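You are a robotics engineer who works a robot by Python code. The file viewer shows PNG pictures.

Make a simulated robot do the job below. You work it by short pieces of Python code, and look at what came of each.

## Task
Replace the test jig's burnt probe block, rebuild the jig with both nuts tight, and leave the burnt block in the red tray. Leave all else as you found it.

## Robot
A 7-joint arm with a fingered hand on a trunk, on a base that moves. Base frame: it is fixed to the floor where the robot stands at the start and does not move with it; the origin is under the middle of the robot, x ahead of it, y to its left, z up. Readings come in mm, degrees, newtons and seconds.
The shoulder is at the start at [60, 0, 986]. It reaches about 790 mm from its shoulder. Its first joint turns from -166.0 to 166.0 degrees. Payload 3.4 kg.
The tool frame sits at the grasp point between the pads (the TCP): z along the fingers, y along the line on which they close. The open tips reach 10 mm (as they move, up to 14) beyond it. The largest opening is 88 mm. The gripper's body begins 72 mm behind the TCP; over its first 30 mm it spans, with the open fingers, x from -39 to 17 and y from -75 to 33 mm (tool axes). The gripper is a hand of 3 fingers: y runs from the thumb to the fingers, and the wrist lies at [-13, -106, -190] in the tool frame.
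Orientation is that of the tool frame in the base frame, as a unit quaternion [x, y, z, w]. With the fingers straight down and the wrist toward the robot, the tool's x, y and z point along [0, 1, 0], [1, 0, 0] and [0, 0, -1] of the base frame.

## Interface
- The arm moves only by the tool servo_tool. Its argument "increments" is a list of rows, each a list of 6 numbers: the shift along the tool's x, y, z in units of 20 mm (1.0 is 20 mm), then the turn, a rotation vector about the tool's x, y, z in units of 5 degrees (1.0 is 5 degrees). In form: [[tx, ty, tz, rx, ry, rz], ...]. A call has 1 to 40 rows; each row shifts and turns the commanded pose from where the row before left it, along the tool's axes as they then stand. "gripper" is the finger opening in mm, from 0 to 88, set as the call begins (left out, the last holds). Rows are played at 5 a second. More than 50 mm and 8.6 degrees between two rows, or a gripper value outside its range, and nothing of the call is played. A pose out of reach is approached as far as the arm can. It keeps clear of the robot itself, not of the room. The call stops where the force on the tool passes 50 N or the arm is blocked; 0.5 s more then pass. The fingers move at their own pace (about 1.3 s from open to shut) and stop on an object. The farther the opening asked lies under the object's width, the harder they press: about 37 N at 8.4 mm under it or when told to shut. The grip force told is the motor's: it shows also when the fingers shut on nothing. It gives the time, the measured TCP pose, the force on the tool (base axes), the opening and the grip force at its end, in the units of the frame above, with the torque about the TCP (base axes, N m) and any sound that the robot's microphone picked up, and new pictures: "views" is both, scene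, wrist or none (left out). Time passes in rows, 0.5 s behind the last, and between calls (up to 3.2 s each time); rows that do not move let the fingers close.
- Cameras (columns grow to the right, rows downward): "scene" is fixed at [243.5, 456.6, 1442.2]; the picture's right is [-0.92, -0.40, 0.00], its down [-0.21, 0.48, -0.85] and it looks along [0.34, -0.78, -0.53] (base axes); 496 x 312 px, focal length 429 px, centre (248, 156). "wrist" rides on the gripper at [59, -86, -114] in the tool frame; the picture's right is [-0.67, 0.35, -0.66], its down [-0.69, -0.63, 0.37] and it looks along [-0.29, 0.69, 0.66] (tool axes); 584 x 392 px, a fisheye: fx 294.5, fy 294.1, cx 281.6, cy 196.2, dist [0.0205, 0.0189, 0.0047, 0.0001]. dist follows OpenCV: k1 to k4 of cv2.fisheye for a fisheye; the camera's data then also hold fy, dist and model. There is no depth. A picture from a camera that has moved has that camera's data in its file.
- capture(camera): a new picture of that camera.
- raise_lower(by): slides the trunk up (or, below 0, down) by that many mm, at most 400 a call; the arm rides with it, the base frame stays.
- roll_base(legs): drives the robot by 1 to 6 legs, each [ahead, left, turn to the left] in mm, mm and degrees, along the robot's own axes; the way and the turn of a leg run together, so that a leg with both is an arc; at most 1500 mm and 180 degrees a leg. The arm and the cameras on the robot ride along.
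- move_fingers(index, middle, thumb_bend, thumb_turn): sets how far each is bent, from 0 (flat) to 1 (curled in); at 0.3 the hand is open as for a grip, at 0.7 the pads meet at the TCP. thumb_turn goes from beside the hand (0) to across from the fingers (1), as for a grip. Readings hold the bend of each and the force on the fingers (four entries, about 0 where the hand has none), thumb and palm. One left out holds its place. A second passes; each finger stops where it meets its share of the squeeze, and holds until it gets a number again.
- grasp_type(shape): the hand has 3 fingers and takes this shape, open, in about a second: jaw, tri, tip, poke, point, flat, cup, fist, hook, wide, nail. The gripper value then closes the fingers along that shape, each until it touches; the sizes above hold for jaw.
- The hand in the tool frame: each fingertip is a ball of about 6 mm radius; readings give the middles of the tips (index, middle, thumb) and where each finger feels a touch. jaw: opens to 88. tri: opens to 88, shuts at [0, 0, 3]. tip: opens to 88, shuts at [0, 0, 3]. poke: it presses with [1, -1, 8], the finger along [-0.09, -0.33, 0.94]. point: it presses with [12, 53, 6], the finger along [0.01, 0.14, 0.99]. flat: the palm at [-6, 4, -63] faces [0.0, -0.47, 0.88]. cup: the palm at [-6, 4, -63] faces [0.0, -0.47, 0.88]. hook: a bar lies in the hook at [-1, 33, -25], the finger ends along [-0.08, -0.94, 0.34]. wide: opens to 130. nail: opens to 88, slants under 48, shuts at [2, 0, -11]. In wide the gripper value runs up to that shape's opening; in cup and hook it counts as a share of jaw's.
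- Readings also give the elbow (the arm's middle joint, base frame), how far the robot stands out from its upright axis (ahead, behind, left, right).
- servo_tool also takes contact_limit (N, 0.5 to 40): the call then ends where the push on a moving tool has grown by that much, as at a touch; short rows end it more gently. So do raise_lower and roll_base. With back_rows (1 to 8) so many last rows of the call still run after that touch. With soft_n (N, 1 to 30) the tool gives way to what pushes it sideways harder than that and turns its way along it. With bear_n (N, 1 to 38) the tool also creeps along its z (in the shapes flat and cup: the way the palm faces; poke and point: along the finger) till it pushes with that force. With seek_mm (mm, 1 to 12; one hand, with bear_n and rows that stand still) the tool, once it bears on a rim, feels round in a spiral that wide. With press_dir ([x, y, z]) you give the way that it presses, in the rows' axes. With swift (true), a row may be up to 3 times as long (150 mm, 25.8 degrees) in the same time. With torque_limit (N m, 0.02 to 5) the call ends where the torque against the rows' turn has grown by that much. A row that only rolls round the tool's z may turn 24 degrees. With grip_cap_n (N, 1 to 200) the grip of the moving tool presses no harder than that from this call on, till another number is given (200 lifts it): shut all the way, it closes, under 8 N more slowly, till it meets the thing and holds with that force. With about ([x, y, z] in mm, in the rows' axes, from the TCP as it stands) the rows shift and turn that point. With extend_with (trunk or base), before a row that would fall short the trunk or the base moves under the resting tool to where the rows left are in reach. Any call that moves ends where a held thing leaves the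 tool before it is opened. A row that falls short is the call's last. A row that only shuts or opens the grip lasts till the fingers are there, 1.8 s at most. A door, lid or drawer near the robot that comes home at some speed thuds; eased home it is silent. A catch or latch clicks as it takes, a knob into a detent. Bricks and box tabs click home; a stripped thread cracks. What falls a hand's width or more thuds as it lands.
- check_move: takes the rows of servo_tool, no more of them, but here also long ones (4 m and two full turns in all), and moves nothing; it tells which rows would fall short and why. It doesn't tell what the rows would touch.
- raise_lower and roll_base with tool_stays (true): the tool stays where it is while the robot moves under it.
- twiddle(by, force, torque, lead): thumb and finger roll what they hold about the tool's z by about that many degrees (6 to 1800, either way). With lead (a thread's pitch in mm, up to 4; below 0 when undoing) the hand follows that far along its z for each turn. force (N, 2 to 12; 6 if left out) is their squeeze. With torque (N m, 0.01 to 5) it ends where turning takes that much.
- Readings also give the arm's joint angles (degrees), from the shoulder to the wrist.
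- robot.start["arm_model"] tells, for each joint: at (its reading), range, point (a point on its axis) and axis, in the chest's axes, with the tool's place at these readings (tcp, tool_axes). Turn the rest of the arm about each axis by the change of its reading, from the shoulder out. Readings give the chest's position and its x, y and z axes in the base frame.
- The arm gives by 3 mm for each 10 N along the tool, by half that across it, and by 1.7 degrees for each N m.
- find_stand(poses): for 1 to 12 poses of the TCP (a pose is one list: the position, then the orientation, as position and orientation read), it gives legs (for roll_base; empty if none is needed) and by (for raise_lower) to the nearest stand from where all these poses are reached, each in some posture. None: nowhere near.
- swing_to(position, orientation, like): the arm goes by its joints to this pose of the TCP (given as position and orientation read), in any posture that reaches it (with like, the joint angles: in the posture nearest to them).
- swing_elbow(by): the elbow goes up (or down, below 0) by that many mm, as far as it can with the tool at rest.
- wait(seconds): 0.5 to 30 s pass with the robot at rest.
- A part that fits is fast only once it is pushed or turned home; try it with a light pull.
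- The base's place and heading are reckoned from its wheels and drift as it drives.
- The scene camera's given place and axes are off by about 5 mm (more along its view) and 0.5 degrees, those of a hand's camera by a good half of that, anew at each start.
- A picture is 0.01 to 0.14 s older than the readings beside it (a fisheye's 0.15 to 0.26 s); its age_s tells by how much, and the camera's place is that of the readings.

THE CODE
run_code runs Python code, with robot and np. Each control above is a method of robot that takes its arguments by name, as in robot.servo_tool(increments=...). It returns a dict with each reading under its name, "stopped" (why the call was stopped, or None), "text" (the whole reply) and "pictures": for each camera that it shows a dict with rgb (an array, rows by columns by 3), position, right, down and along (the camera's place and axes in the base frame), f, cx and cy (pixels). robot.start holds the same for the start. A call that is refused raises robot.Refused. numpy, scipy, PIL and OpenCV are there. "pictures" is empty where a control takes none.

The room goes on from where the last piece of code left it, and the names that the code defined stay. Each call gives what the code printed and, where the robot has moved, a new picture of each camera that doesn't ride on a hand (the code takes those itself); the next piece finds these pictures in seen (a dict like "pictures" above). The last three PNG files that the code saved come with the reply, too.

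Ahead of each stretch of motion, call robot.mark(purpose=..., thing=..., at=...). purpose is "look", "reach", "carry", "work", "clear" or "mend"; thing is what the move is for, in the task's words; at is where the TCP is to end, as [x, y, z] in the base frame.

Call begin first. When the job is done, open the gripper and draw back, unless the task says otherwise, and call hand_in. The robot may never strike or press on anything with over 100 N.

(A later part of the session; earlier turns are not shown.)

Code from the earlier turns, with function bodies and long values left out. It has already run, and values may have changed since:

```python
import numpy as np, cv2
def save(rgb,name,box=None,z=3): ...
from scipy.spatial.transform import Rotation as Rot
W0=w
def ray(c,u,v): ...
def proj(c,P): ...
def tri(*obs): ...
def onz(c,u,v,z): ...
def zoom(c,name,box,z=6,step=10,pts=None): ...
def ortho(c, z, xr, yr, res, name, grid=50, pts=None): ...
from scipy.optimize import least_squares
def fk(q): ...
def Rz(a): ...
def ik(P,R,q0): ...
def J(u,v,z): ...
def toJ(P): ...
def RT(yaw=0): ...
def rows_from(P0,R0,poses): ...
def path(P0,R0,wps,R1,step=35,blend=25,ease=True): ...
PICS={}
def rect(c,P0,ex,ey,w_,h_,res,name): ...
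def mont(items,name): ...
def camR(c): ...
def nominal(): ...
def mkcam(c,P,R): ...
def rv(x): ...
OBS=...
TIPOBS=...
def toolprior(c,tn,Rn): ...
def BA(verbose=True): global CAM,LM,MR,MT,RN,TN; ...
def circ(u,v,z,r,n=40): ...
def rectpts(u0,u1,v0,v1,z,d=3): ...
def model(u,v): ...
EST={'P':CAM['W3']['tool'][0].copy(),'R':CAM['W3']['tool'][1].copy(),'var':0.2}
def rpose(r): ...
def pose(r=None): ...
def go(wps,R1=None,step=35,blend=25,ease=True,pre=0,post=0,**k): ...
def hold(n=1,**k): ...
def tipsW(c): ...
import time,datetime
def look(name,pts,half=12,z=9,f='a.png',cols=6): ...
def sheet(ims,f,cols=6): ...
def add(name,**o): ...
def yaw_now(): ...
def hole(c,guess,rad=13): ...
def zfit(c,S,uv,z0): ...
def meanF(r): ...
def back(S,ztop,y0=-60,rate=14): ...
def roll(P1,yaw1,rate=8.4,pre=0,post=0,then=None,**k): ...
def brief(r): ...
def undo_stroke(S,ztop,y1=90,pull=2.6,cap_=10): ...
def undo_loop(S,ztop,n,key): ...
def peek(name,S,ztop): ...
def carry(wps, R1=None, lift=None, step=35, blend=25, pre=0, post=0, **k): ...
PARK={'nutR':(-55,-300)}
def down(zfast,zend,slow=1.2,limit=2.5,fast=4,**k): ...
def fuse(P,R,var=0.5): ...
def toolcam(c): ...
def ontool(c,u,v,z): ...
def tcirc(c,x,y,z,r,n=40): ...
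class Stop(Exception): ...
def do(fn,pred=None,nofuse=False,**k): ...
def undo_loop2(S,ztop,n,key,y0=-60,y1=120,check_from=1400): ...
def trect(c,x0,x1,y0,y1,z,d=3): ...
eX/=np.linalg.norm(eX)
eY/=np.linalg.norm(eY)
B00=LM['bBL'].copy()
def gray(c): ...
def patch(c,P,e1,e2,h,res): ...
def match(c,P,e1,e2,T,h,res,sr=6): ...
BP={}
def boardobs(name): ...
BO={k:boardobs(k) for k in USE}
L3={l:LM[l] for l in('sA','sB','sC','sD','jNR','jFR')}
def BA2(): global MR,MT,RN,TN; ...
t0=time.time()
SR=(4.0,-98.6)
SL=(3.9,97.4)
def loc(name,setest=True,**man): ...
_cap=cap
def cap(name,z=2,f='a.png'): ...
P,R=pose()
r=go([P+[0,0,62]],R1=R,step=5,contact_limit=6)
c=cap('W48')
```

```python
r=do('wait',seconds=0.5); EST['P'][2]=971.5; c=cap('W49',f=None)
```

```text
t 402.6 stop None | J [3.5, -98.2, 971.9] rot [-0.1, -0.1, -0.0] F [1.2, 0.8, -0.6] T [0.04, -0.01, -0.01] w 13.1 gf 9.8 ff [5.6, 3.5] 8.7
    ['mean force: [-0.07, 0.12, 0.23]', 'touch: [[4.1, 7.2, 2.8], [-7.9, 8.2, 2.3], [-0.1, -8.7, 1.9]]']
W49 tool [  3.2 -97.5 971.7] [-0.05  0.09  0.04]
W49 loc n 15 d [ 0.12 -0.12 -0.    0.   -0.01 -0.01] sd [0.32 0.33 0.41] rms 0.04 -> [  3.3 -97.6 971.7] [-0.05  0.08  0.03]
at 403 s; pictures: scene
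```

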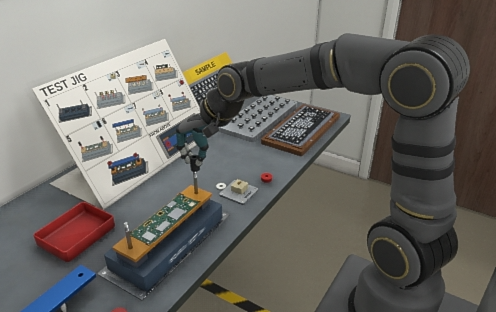

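```python
r=go([J(0,-120,985),J(-55,-355,925),J(-55,-355,852)],step=30)
r=down(847,838,limit=2.5,slow=1.0)
r=hold(2,bear_n=1.5)
PARK['spR']=toJ(pose()[0]); print(PARK['spR'])
assert meanF(r)[2]>0.6
c=cap('W50',f=None)
robot.mark(purpose='reach',thing="test jig's orange plate",at=J(4,0,887).round(1).tolist())
r=carry([J(-50,-335,965),J(4,-40,985),J(4,0,965),J(4,0,912)],lift=22,pre=2,post=2,gripper=76,step=38,grip_cap_n=200)
c=cap('W51')
zoom(c,'b.png',(40,80,420,392),4,step=20,pts=np.vstack([rectpts(4-29,4+29,-115,114,887),tipsW(c)]))
```

```text
t 405.9 stop None | J [-56.4, -354.3, 852.3] rot [0.2, 0.1, -0.3] F [-0.8, 0.7, -0.4] T [-0.01, -0.03, 0.0] w 11.3 gf 9.8 ff [5.4, 3.5] 8.3
    ['touch: [[4.2, 6.0, 2.2], [-7.6, 7.3, 2.5], [-0.8, -9.8, 3.7]]']
t 408.0 stop stopped in row 8: the force on the tool changed by as much as was asked; the commanded pose now lies on the row's line, as far along as the tool got | J [-56.3, -353.1, 844.4] rot [0.2, 0.1, -0.4] F [-0.2, 0.3, 1.0] T [-0.02, 0.02, -0.03] w 11.2 gf 9.9 ff [5.7, 4.1] 8.5
    ['touch: [[4.4, 6.1, 3.0], [-8.3, 7.0, 2.4], [-1.2, -9.1, 1.7]]', "stopped in row 8: the force on the tool changed by as much as was asked; the commanded pose now lies on the row's line, as far along as the tool got"]
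t 408.5 stop None | J [-56.0, -353.9, 843.5] rot [0.2, 0.1, -0.4] F [-1.0, 0.0, 1.2] T [0.01, 0.01, -0.02] w 11.2 gf 9.6 ff [5.5, 3.5] 9.1
    ['mean force: [0.21, 0.13, 0.7]', 'touch: [[4.1, 5.7, 2.5], [-8.4, 7.4, 3.5], [-1.4, -9.6, 2.8]]']
[ -56.1 -353.8  843.5]
W50 tool [ -56.  -354.1  843.6] [ 0.06  0.04 -0.17]
t 414.5 stop None | J [5.2, 0.3, 911.0] rot [0.0, 0.2, 0.1] F [-0.8, 0.7, -0.8] T [0.06, 0.0, -0.02] w 78.2 gf 0.1 ff [0.1, 0.0] 0.1
    ['mean force: [0.31, -0.1, -0.83]']
W51 tool [  4.7   0.4 911.3] [-0.01  0.04  0.02]
W51 loc n 12 d [-0.47 -0.85  0.79  0.02 -0.07 -0.08] sd [0.53 0.41 0.44] rms 0.05 -> [  4.3  -0.5 912.1] [ 0.   -0.02 -0.06]
at 415 s; pictures: scene, a.png, b.png
```

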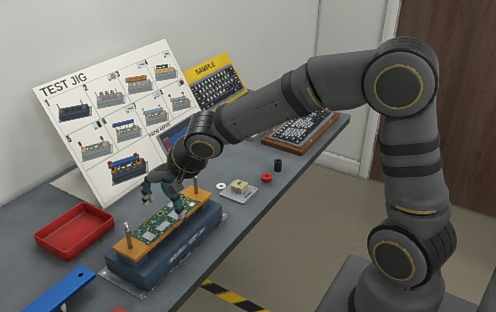

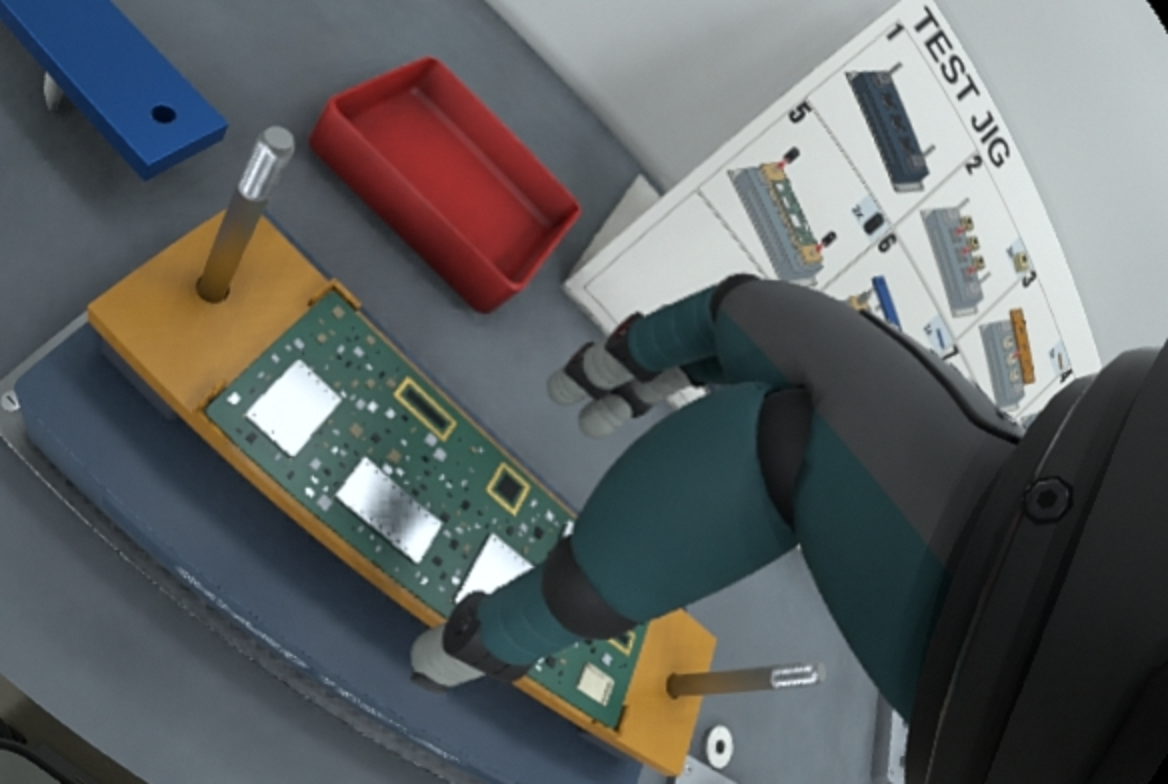

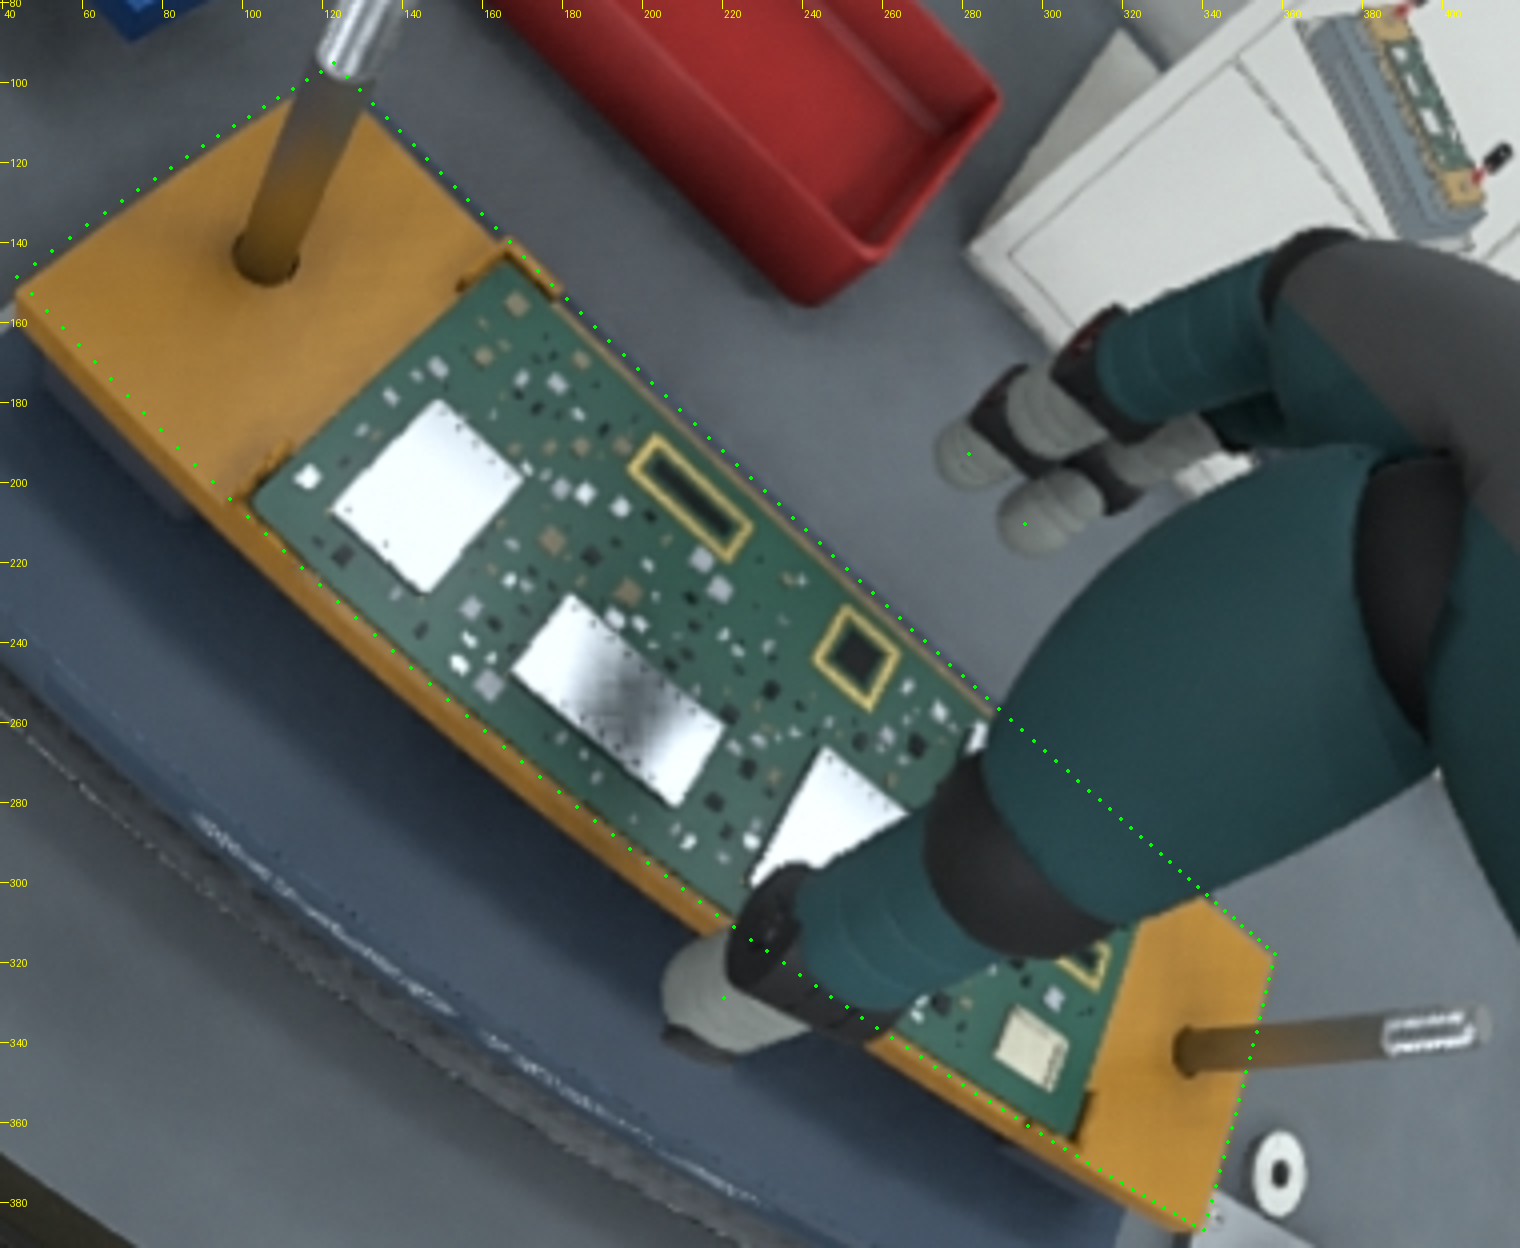

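```python
for k in('W43','W41','W45'): pass
loc('W43',setest=False)
mont([(CAM['W42'],(185,195,235,245),8),(CAM['W43'],(205,185,255,235),8),(CAM['W23'],(110,215,160,265),8)],'a.png')
zoom(CAM['W46'],'b.png',(130,250,230,335),10,pts=np.vstack([rectpts(4-29,4+29,-115,114,886.5),rectpts(4-29,4+29,-115,114,880.5)]))
zoom(CAM['W1'],'c.png',(95,0,175,65),14,pts=np.vstack([rectpts(4-29,4+29,-115,114,886.5,5),rectpts(4-29,4+29,-115,114,880.5,5)]))
c=CAM['W41']; print('washer',toJ(onz(c,125.6,105.2,860)),'bar corners',[toJ(onz(c,*uv,855)) for uv in((128.5,72.5),(65.5,108),(390,326),(380.5,377.5))],'hole',toJ(onz(c,373.5,342,855)))
c=CAM['W42']; print('washer',toJ(onz(c,15,6.3,860)),'hole',toJ(onz(c,156.8,163.8,855)))
```

```text
W43 loc n 7 d [-0.31 -0.35 -0.68  0.05  0.02 -0.03] sd [0.64 0.55 0.47] rms 0.05 -> [  3.8  99.3 910.1] [ 0.02 -0.01  0.  ]
washer [ 55.7 371.3 860. ] bar corners [array([ 75.1, 387.7, 855. ]), array([ 35.6, 387.8, 855. ]), array([ 76.8, 155.2, 855. ]), array([ 36.5, 155.1, 855. ])] hole [ 55.9 172.4 855. ]
washer [ 56.2 371.4 860. ] hole [ 55.9 175.  855. ]
at 415 s; pictures: a.png, b.png, c.png
```

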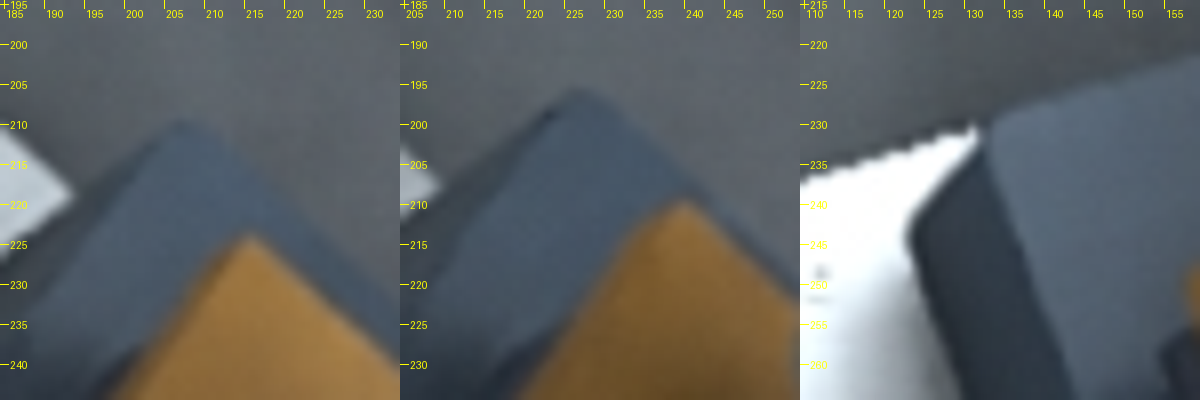

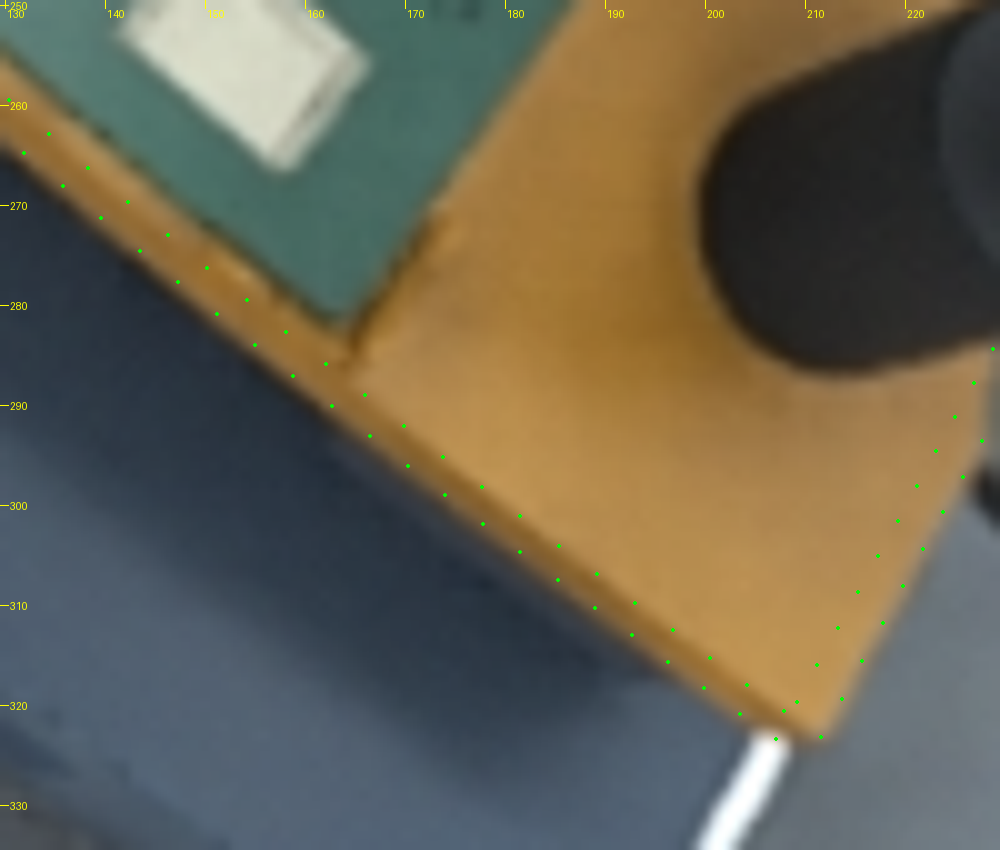

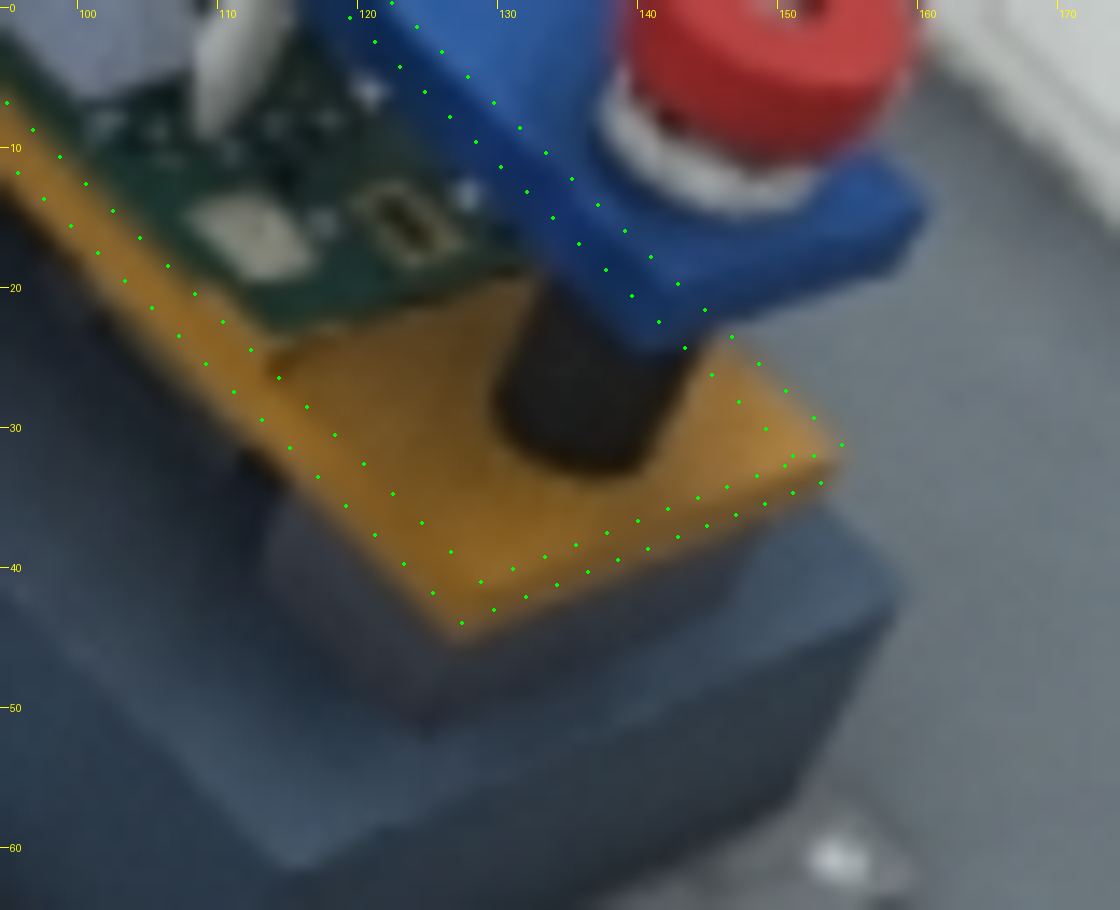

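```python
print(toJ(tri((CAM['W42'],207,208.7),(CAM['W43'],227,194.7),(CAM['W23'],132.3,229.5))[0]))
print(toJ(tri((CAM['W42'],215.5,223),(CAM['W43'],239.7,208.8))[0]), toJ(onz(CAM['W42'],215.5,223,886)),toJ(onz(CAM['W42'],166.5,293,886)))
c=CAM['W51']
for n,uv in dict(FL=(43.5,152),NR=(340.5,387),FR=(357.5,319),holeL=(105.8,143.7),holeR=(336.3,342.5)).items(): print(n,toJ(onz(c,*uv,886)))
print(toJ(tri((CAM['W42'],156.8,163.8),(CAM['W43'],171.7,144.7),(CAM['W44'],144.5,180.3),(CAM['W51'],81.5,56.7))[0]))
```

```text
[ 55.6 121.  859.2]
[ 33.  115.  885.8] [ 32.9 115.3 886. ] [-27.1 116.  886. ]
FL [-25.8 113.1 886. ]
NR [ -24.5 -116.2  886. ]
FR [  32.5 -115.5  886. ]
holeL [  2.7  96.2 886. ]
holeR [  3.5 -98.5 886. ]
[ 57.  175.3 853.3]
at 415 s; pictures: none, as the robot has not moved
```

```python
r=go([J(3.8,0.3,886.0)],step=8,post=2)
c=cap('W52')
zoom(c,'b.png',(170,160,340,340),7,pts=np.vstack([rectpts(3.8-29,3.8+29,-115,114,886),tipsW(c)])); print(r['fingertips'])
```

```text
t 416.2 stop None | J [3.4, 1.0, 885.5] rot [0.0, 0.2, 0.1] F [-0.3, -0.3, -0.7] T [0.0, -0.01, -0.01] w 78.2 gf 0.1 ff [0.0, 0.0] 0.0
    ['mean force: [0.24, 0.1, 0.15]']
W52 tool [  3.6   0.2 886.1] [-0.    0.03  0.02]
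W52 loc n 12 d [ 0.36 -0.56 -0.09 -0.04  0.03  0.05] sd [0.53 0.38 0.39] rms 0.07 -> [  4.   -0.3 886. ] [-0.04  0.05  0.07]
[[4.8, 44.1, 3.9], [-9.3, 42.5, 4.2], [-0.4, -45.2, 2.9]]
at 416 s; pictures: scene, a.png, b.png
```

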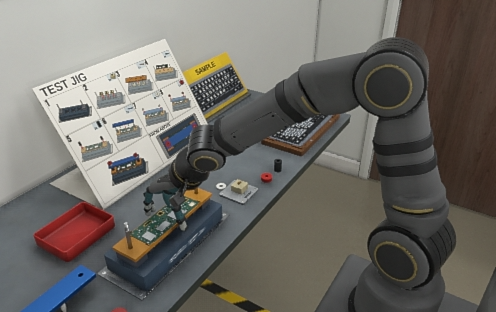

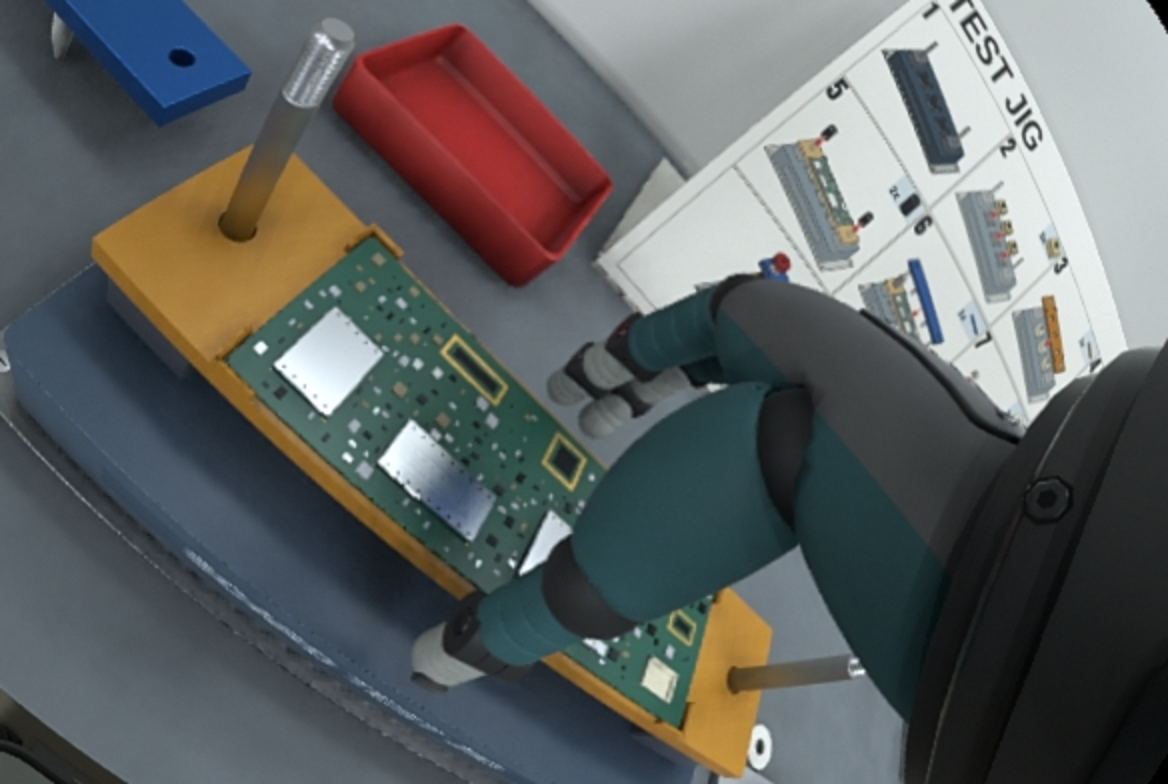

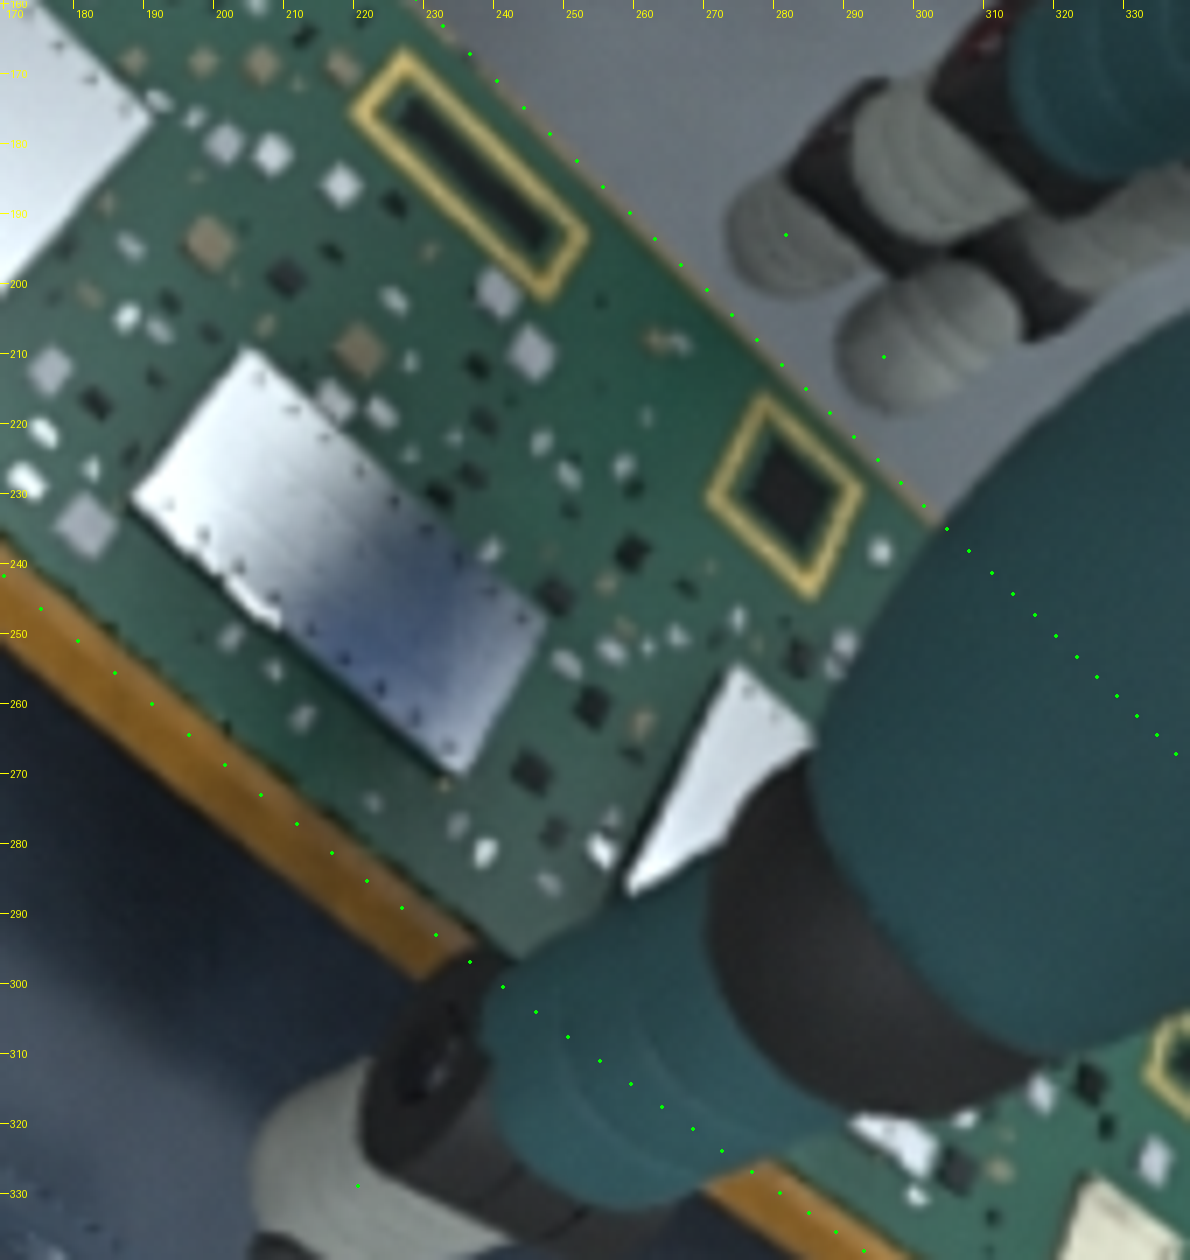

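```python
r=hold(6,gripper=42,grip_cap_n=18); print(r['fingertips'])
c=cap('W53')
zoom(c,'b.png',(30,50,420,392),4,step=20,pts=np.vstack([rectpts(3.8-29,3.8+29,-115.5,114.5,886),tipsW(c)]))
```

```text
t 418.2 stop None | J [3.5, 1.0, 885.1] rot [0.0, 0.2, 0.1] F [1.5, 0.0, 0.2] T [-0.01, -0.01, -0.03] w 51.2 gf 18.3 ff [10.7, 6.4] 16.9
    ['mean force: [0.26, 0.1, -0.14]', 'touch: [[5.2, 27.5, 3.5], [-9.0, 27.6, 3.1], [-0.1, -30.6, 3.0]]']
[[5.6, 31.8, 3.2], [-9.4, 32.2, 2.9], [-0.6, -33.0, 2.7]]
W53 tool [  3.8  -0.1 885.9] [-0.04  0.07  0.07]
W53 loc n 12 d [ 0.25 -0.3  -0.88  0.    0.05  0.04] sd [0.53 0.38 0.42] rms 0.06 -> [  4.1  -0.4 885. ] [-0.03  0.13  0.11]
at 418 s; pictures: scene, a.png, b.png
```

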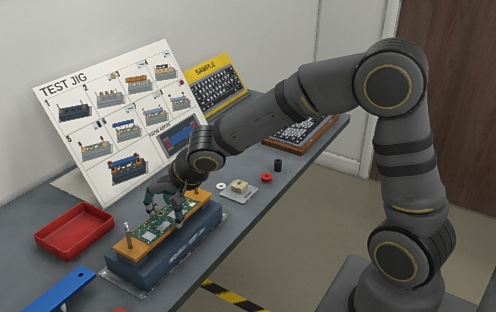

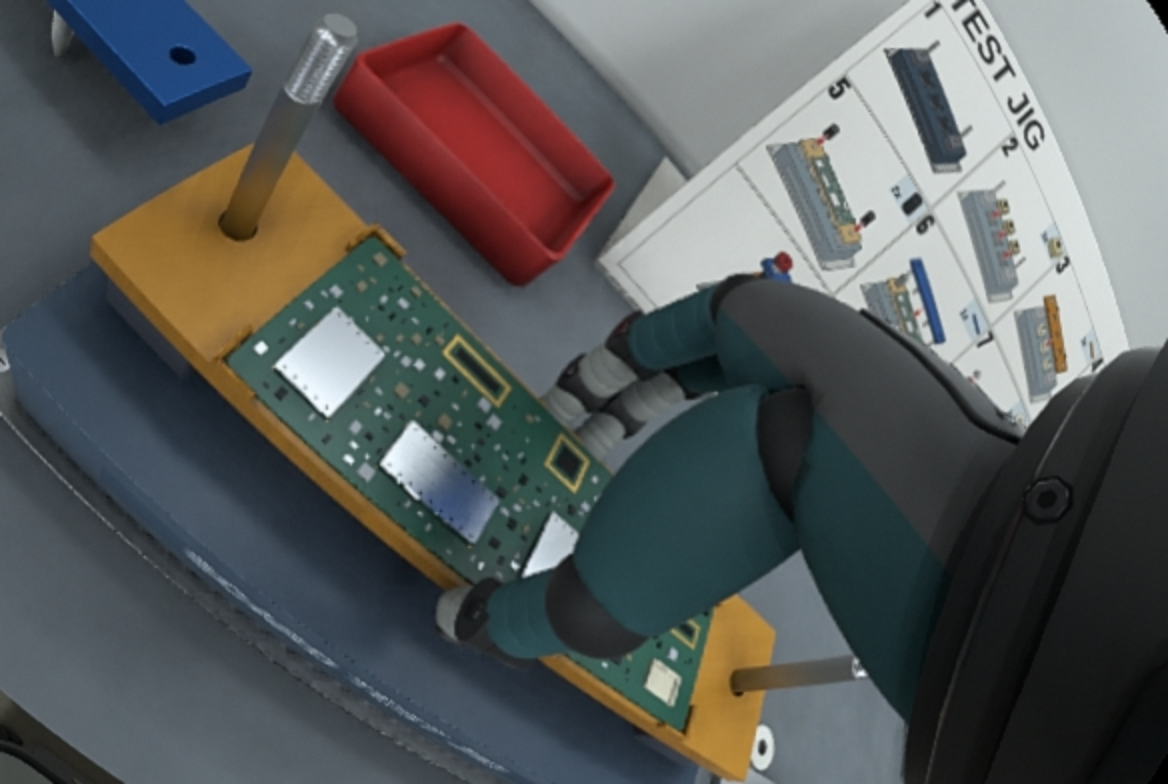

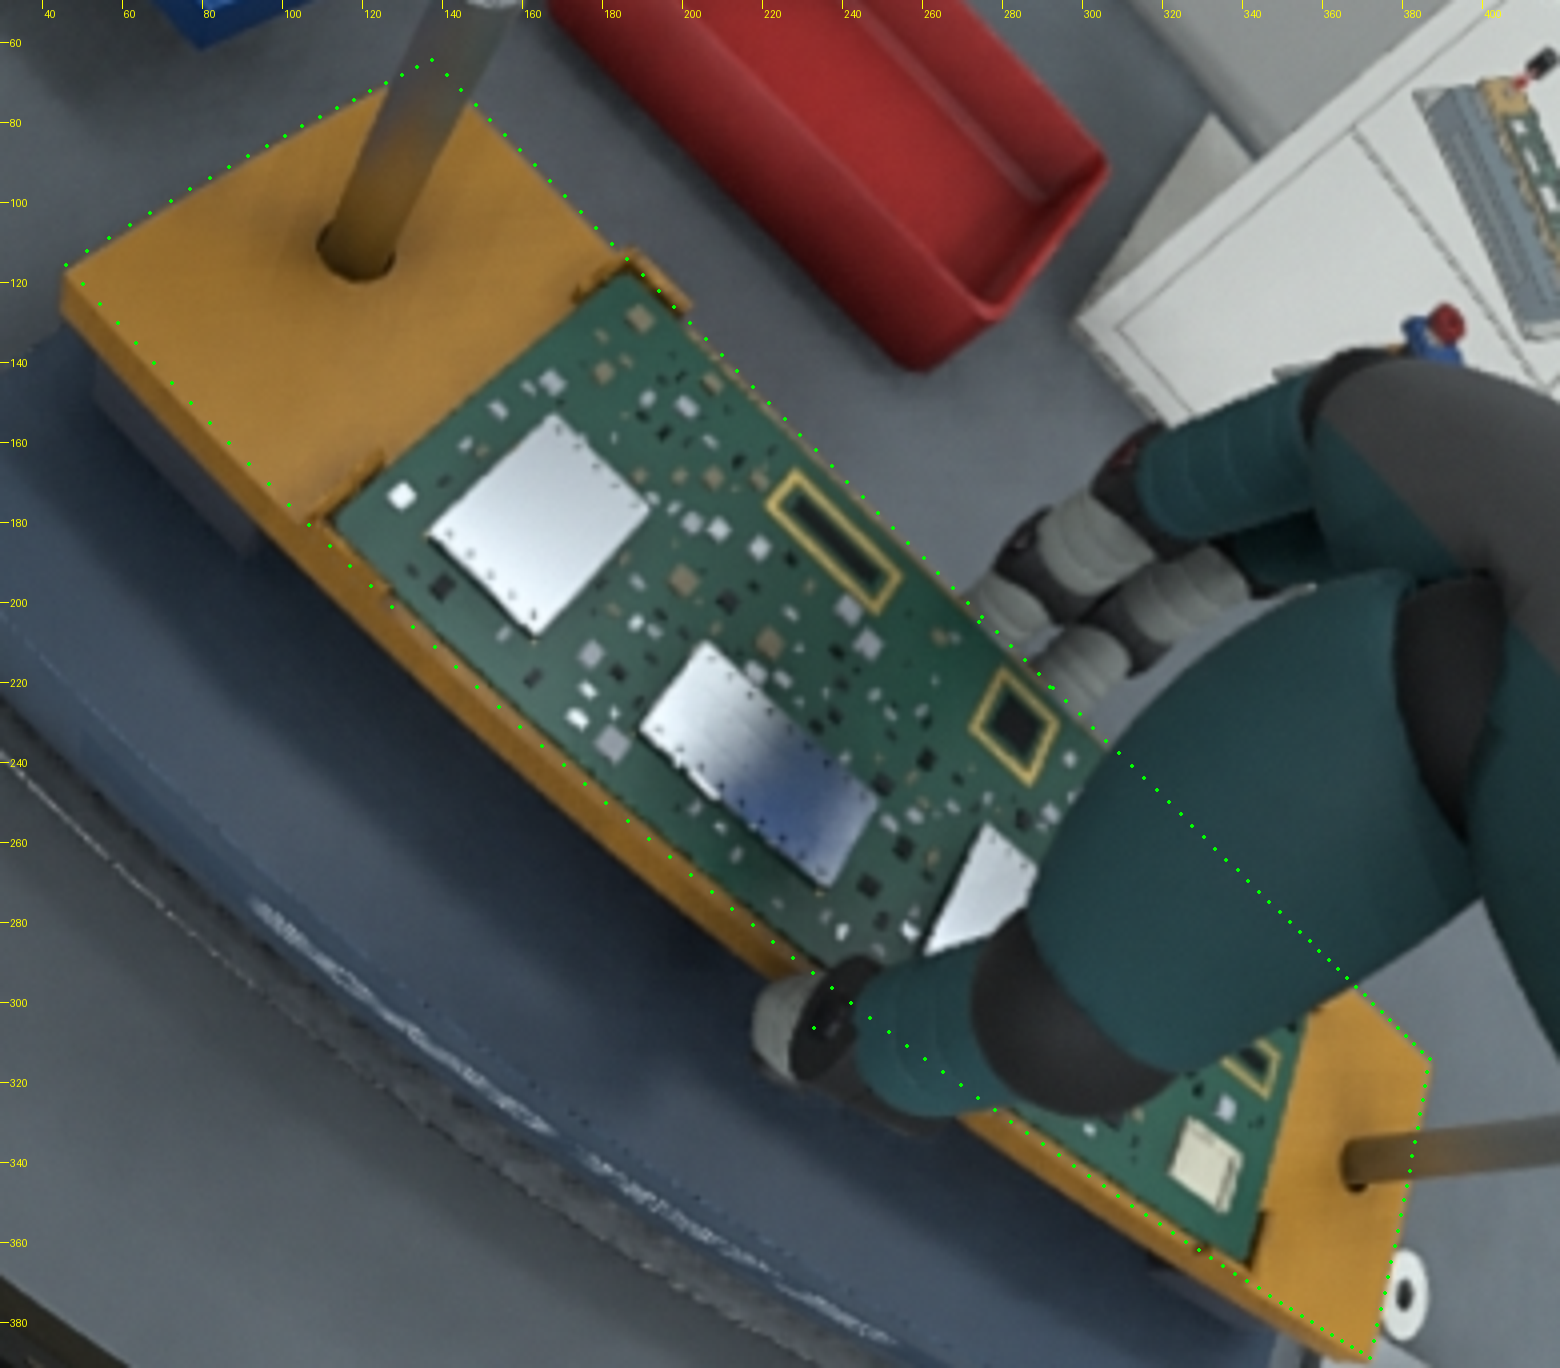

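```python
robot.mark(purpose='carry',thing="test jig's orange plate with circuit board",at=J(56,235,860).round(1).tolist())
P,R=pose()
r=go([P+[0,0,69]],R1=R,step=5,contact_limit=7,post=3); print(r['fingertips'])
c=cap('W54')
zoom(c,'b.png',(30,50,420,392),4,step=20,pts=np.vstack([trect(c,-115.1,114.9,-29.3,28.7,-1),circ(*SR,943.6,3,12),circ(*SL,943.6,3,12)]))
```

```text
t 422.2 stop None | J [4.9, 0.0, 954.9] rot [0.0, 0.2, 0.1] F [0.3, 0.2, -1.6] T [-0.03, 0.02, 0.01] w 51.2 gf 18.5 ff [10.7, 6.6] 17.0
    ['mean force: [-0.3, -0.08, -1.52]', 'touch: [[5.1, 28.3, 3.0], [-8.2, 28.0, 2.9], [-0.3, -30.0, 2.7]]']
[[5.6, 31.8, 3.2], [-9.4, 32.2, 2.9], [-0.6, -33.0, 2.7]]
W54 tool [  4.6  -0.2 954.5] [-0.03  0.13  0.1 ]
W54 loc n 10 d [-0.15  0.35  0.37 -0.03 -0.03  0.02] sd [0.52 0.4  0.43] rms 0.05 -> [  4.4   0.1 954.8] [-0.06  0.1   0.12]
at 422 s; pictures: scene, a.png, b.png
```

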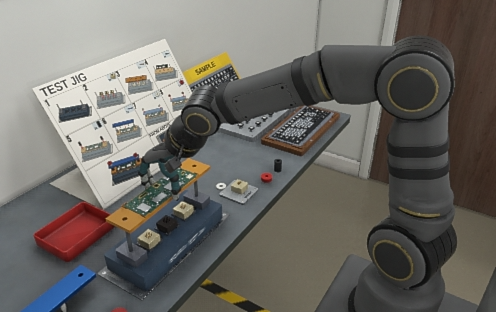

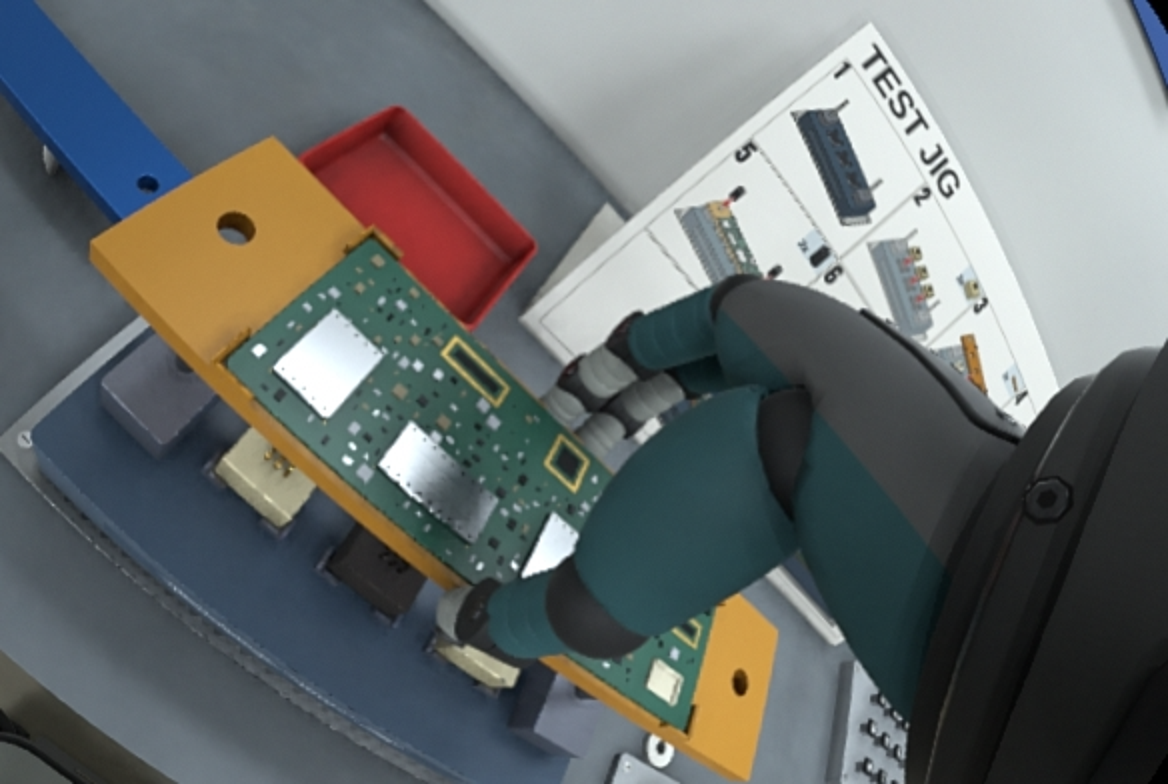

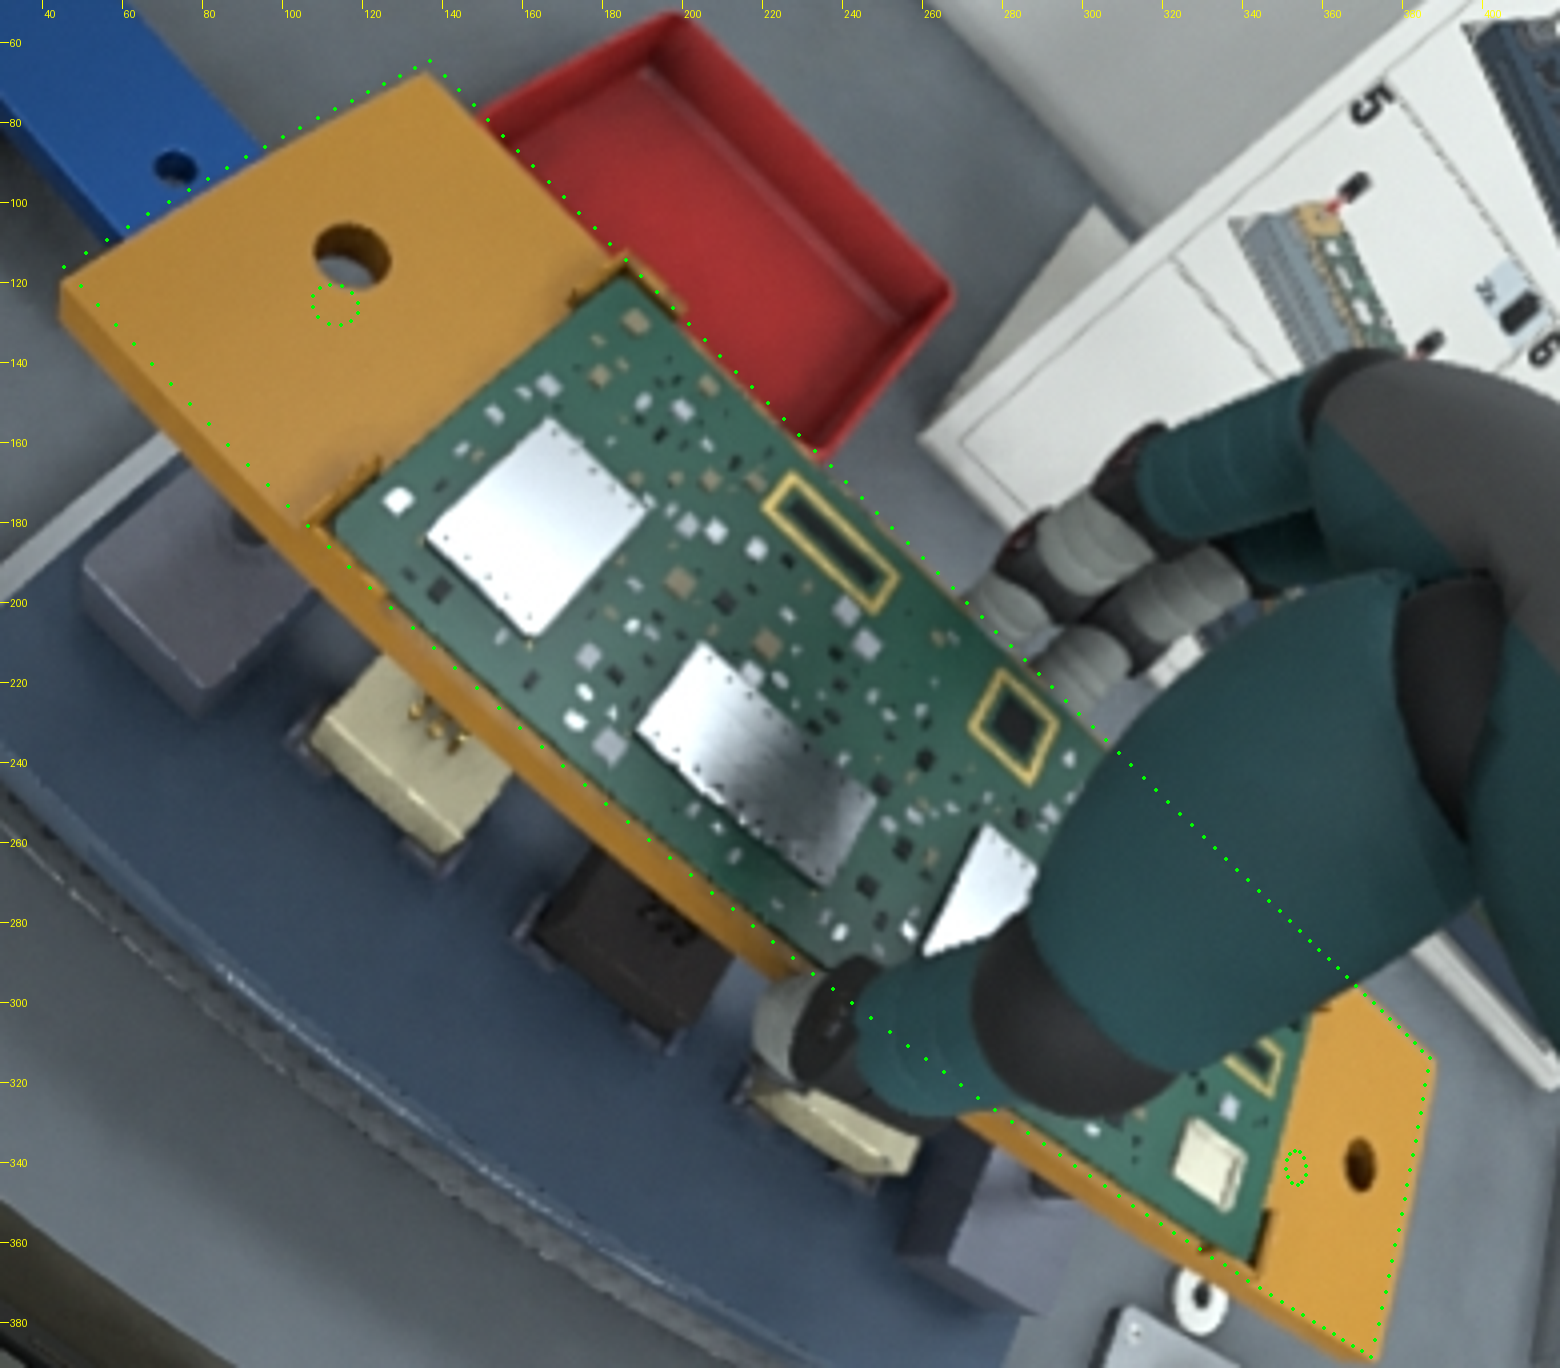

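```python
def go2(wps,R1,rot=(0,0.65),step=30,blend=25,pre=0,post=0,lift=0,**k):
    P0,R0=pose(); ps=[]
    if lift:
        n=int(np.ceil(lift/8)); zs=np.r_[0.5,np.ones(n)]; zs=np.cumsum(zs)/zs.sum()*lift; ps=[(P0+[0,0,z],R0) for z in zs]
    Ps=ps[-1][0] if ps else P0
    w=Rot.from_matrix(R0.T@R1).as_rotvec(); ang=np.degrees(np.linalg.norm(w))
    while True:
        pp=[p for p,_ in path(Ps,R0,wps,R0,step,blend)]
        s=np.cumsum(np.linalg.norm(np.diff(np.vstack([Ps,pp]),axis=0),axis=1)); f=np.clip((s/s[-1]-rot[0])/(rot[1]-rot[0]),0,1)
        if np.max(np.diff(np.r_[0,f]))*ang<8.2: break
        step*=0.93
    ps+=[(p,R0@Rot.from_rotvec(w*x).as_matrix()) for p,x in zip(pp,f)]
    return do('servo_tool',pred=ps[-1],increments=[[0.]*6]*pre+rows_from(P0,R0,ps)+[[0.]*6]*post,**k)
r=go2([J(4.4,0,975),J(56.3,235,972),J(56.3,235,872)],RT(20),rot=(0.05,0.7),step=24,post=2)
c=cap('W55')
zoom(c,'b.png',(30,30,450,392),3,step=20,pts=np.vstack([trect(c,-115.1,114.9,-29.3,28.7,-1),rectpts(36.3,76.3,157,387,854.5)]))
```

```text
t 426.1 stop None | J [55.5, 236.2, 870.3] rot [-0.0, -0.2, 20.1] F [0.3, -0.8, -1.2] T [-0.01, 0.02, -0.02] w 50.8 gf 18.3 ff [10.7, 6.5] 17.0
    ['mean force: [0.22, 0.57, -1.63]', 'touch: [[4.7, 27.6, 3.5], [-8.5, 27.5, 3.0], [0.6, -30.2, 2.9]]']
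W55 tool [ 55.7 235.9 870.9] [-0.   -0.03 19.99]
at 426 s; pictures: scene, a.png, b.png
```

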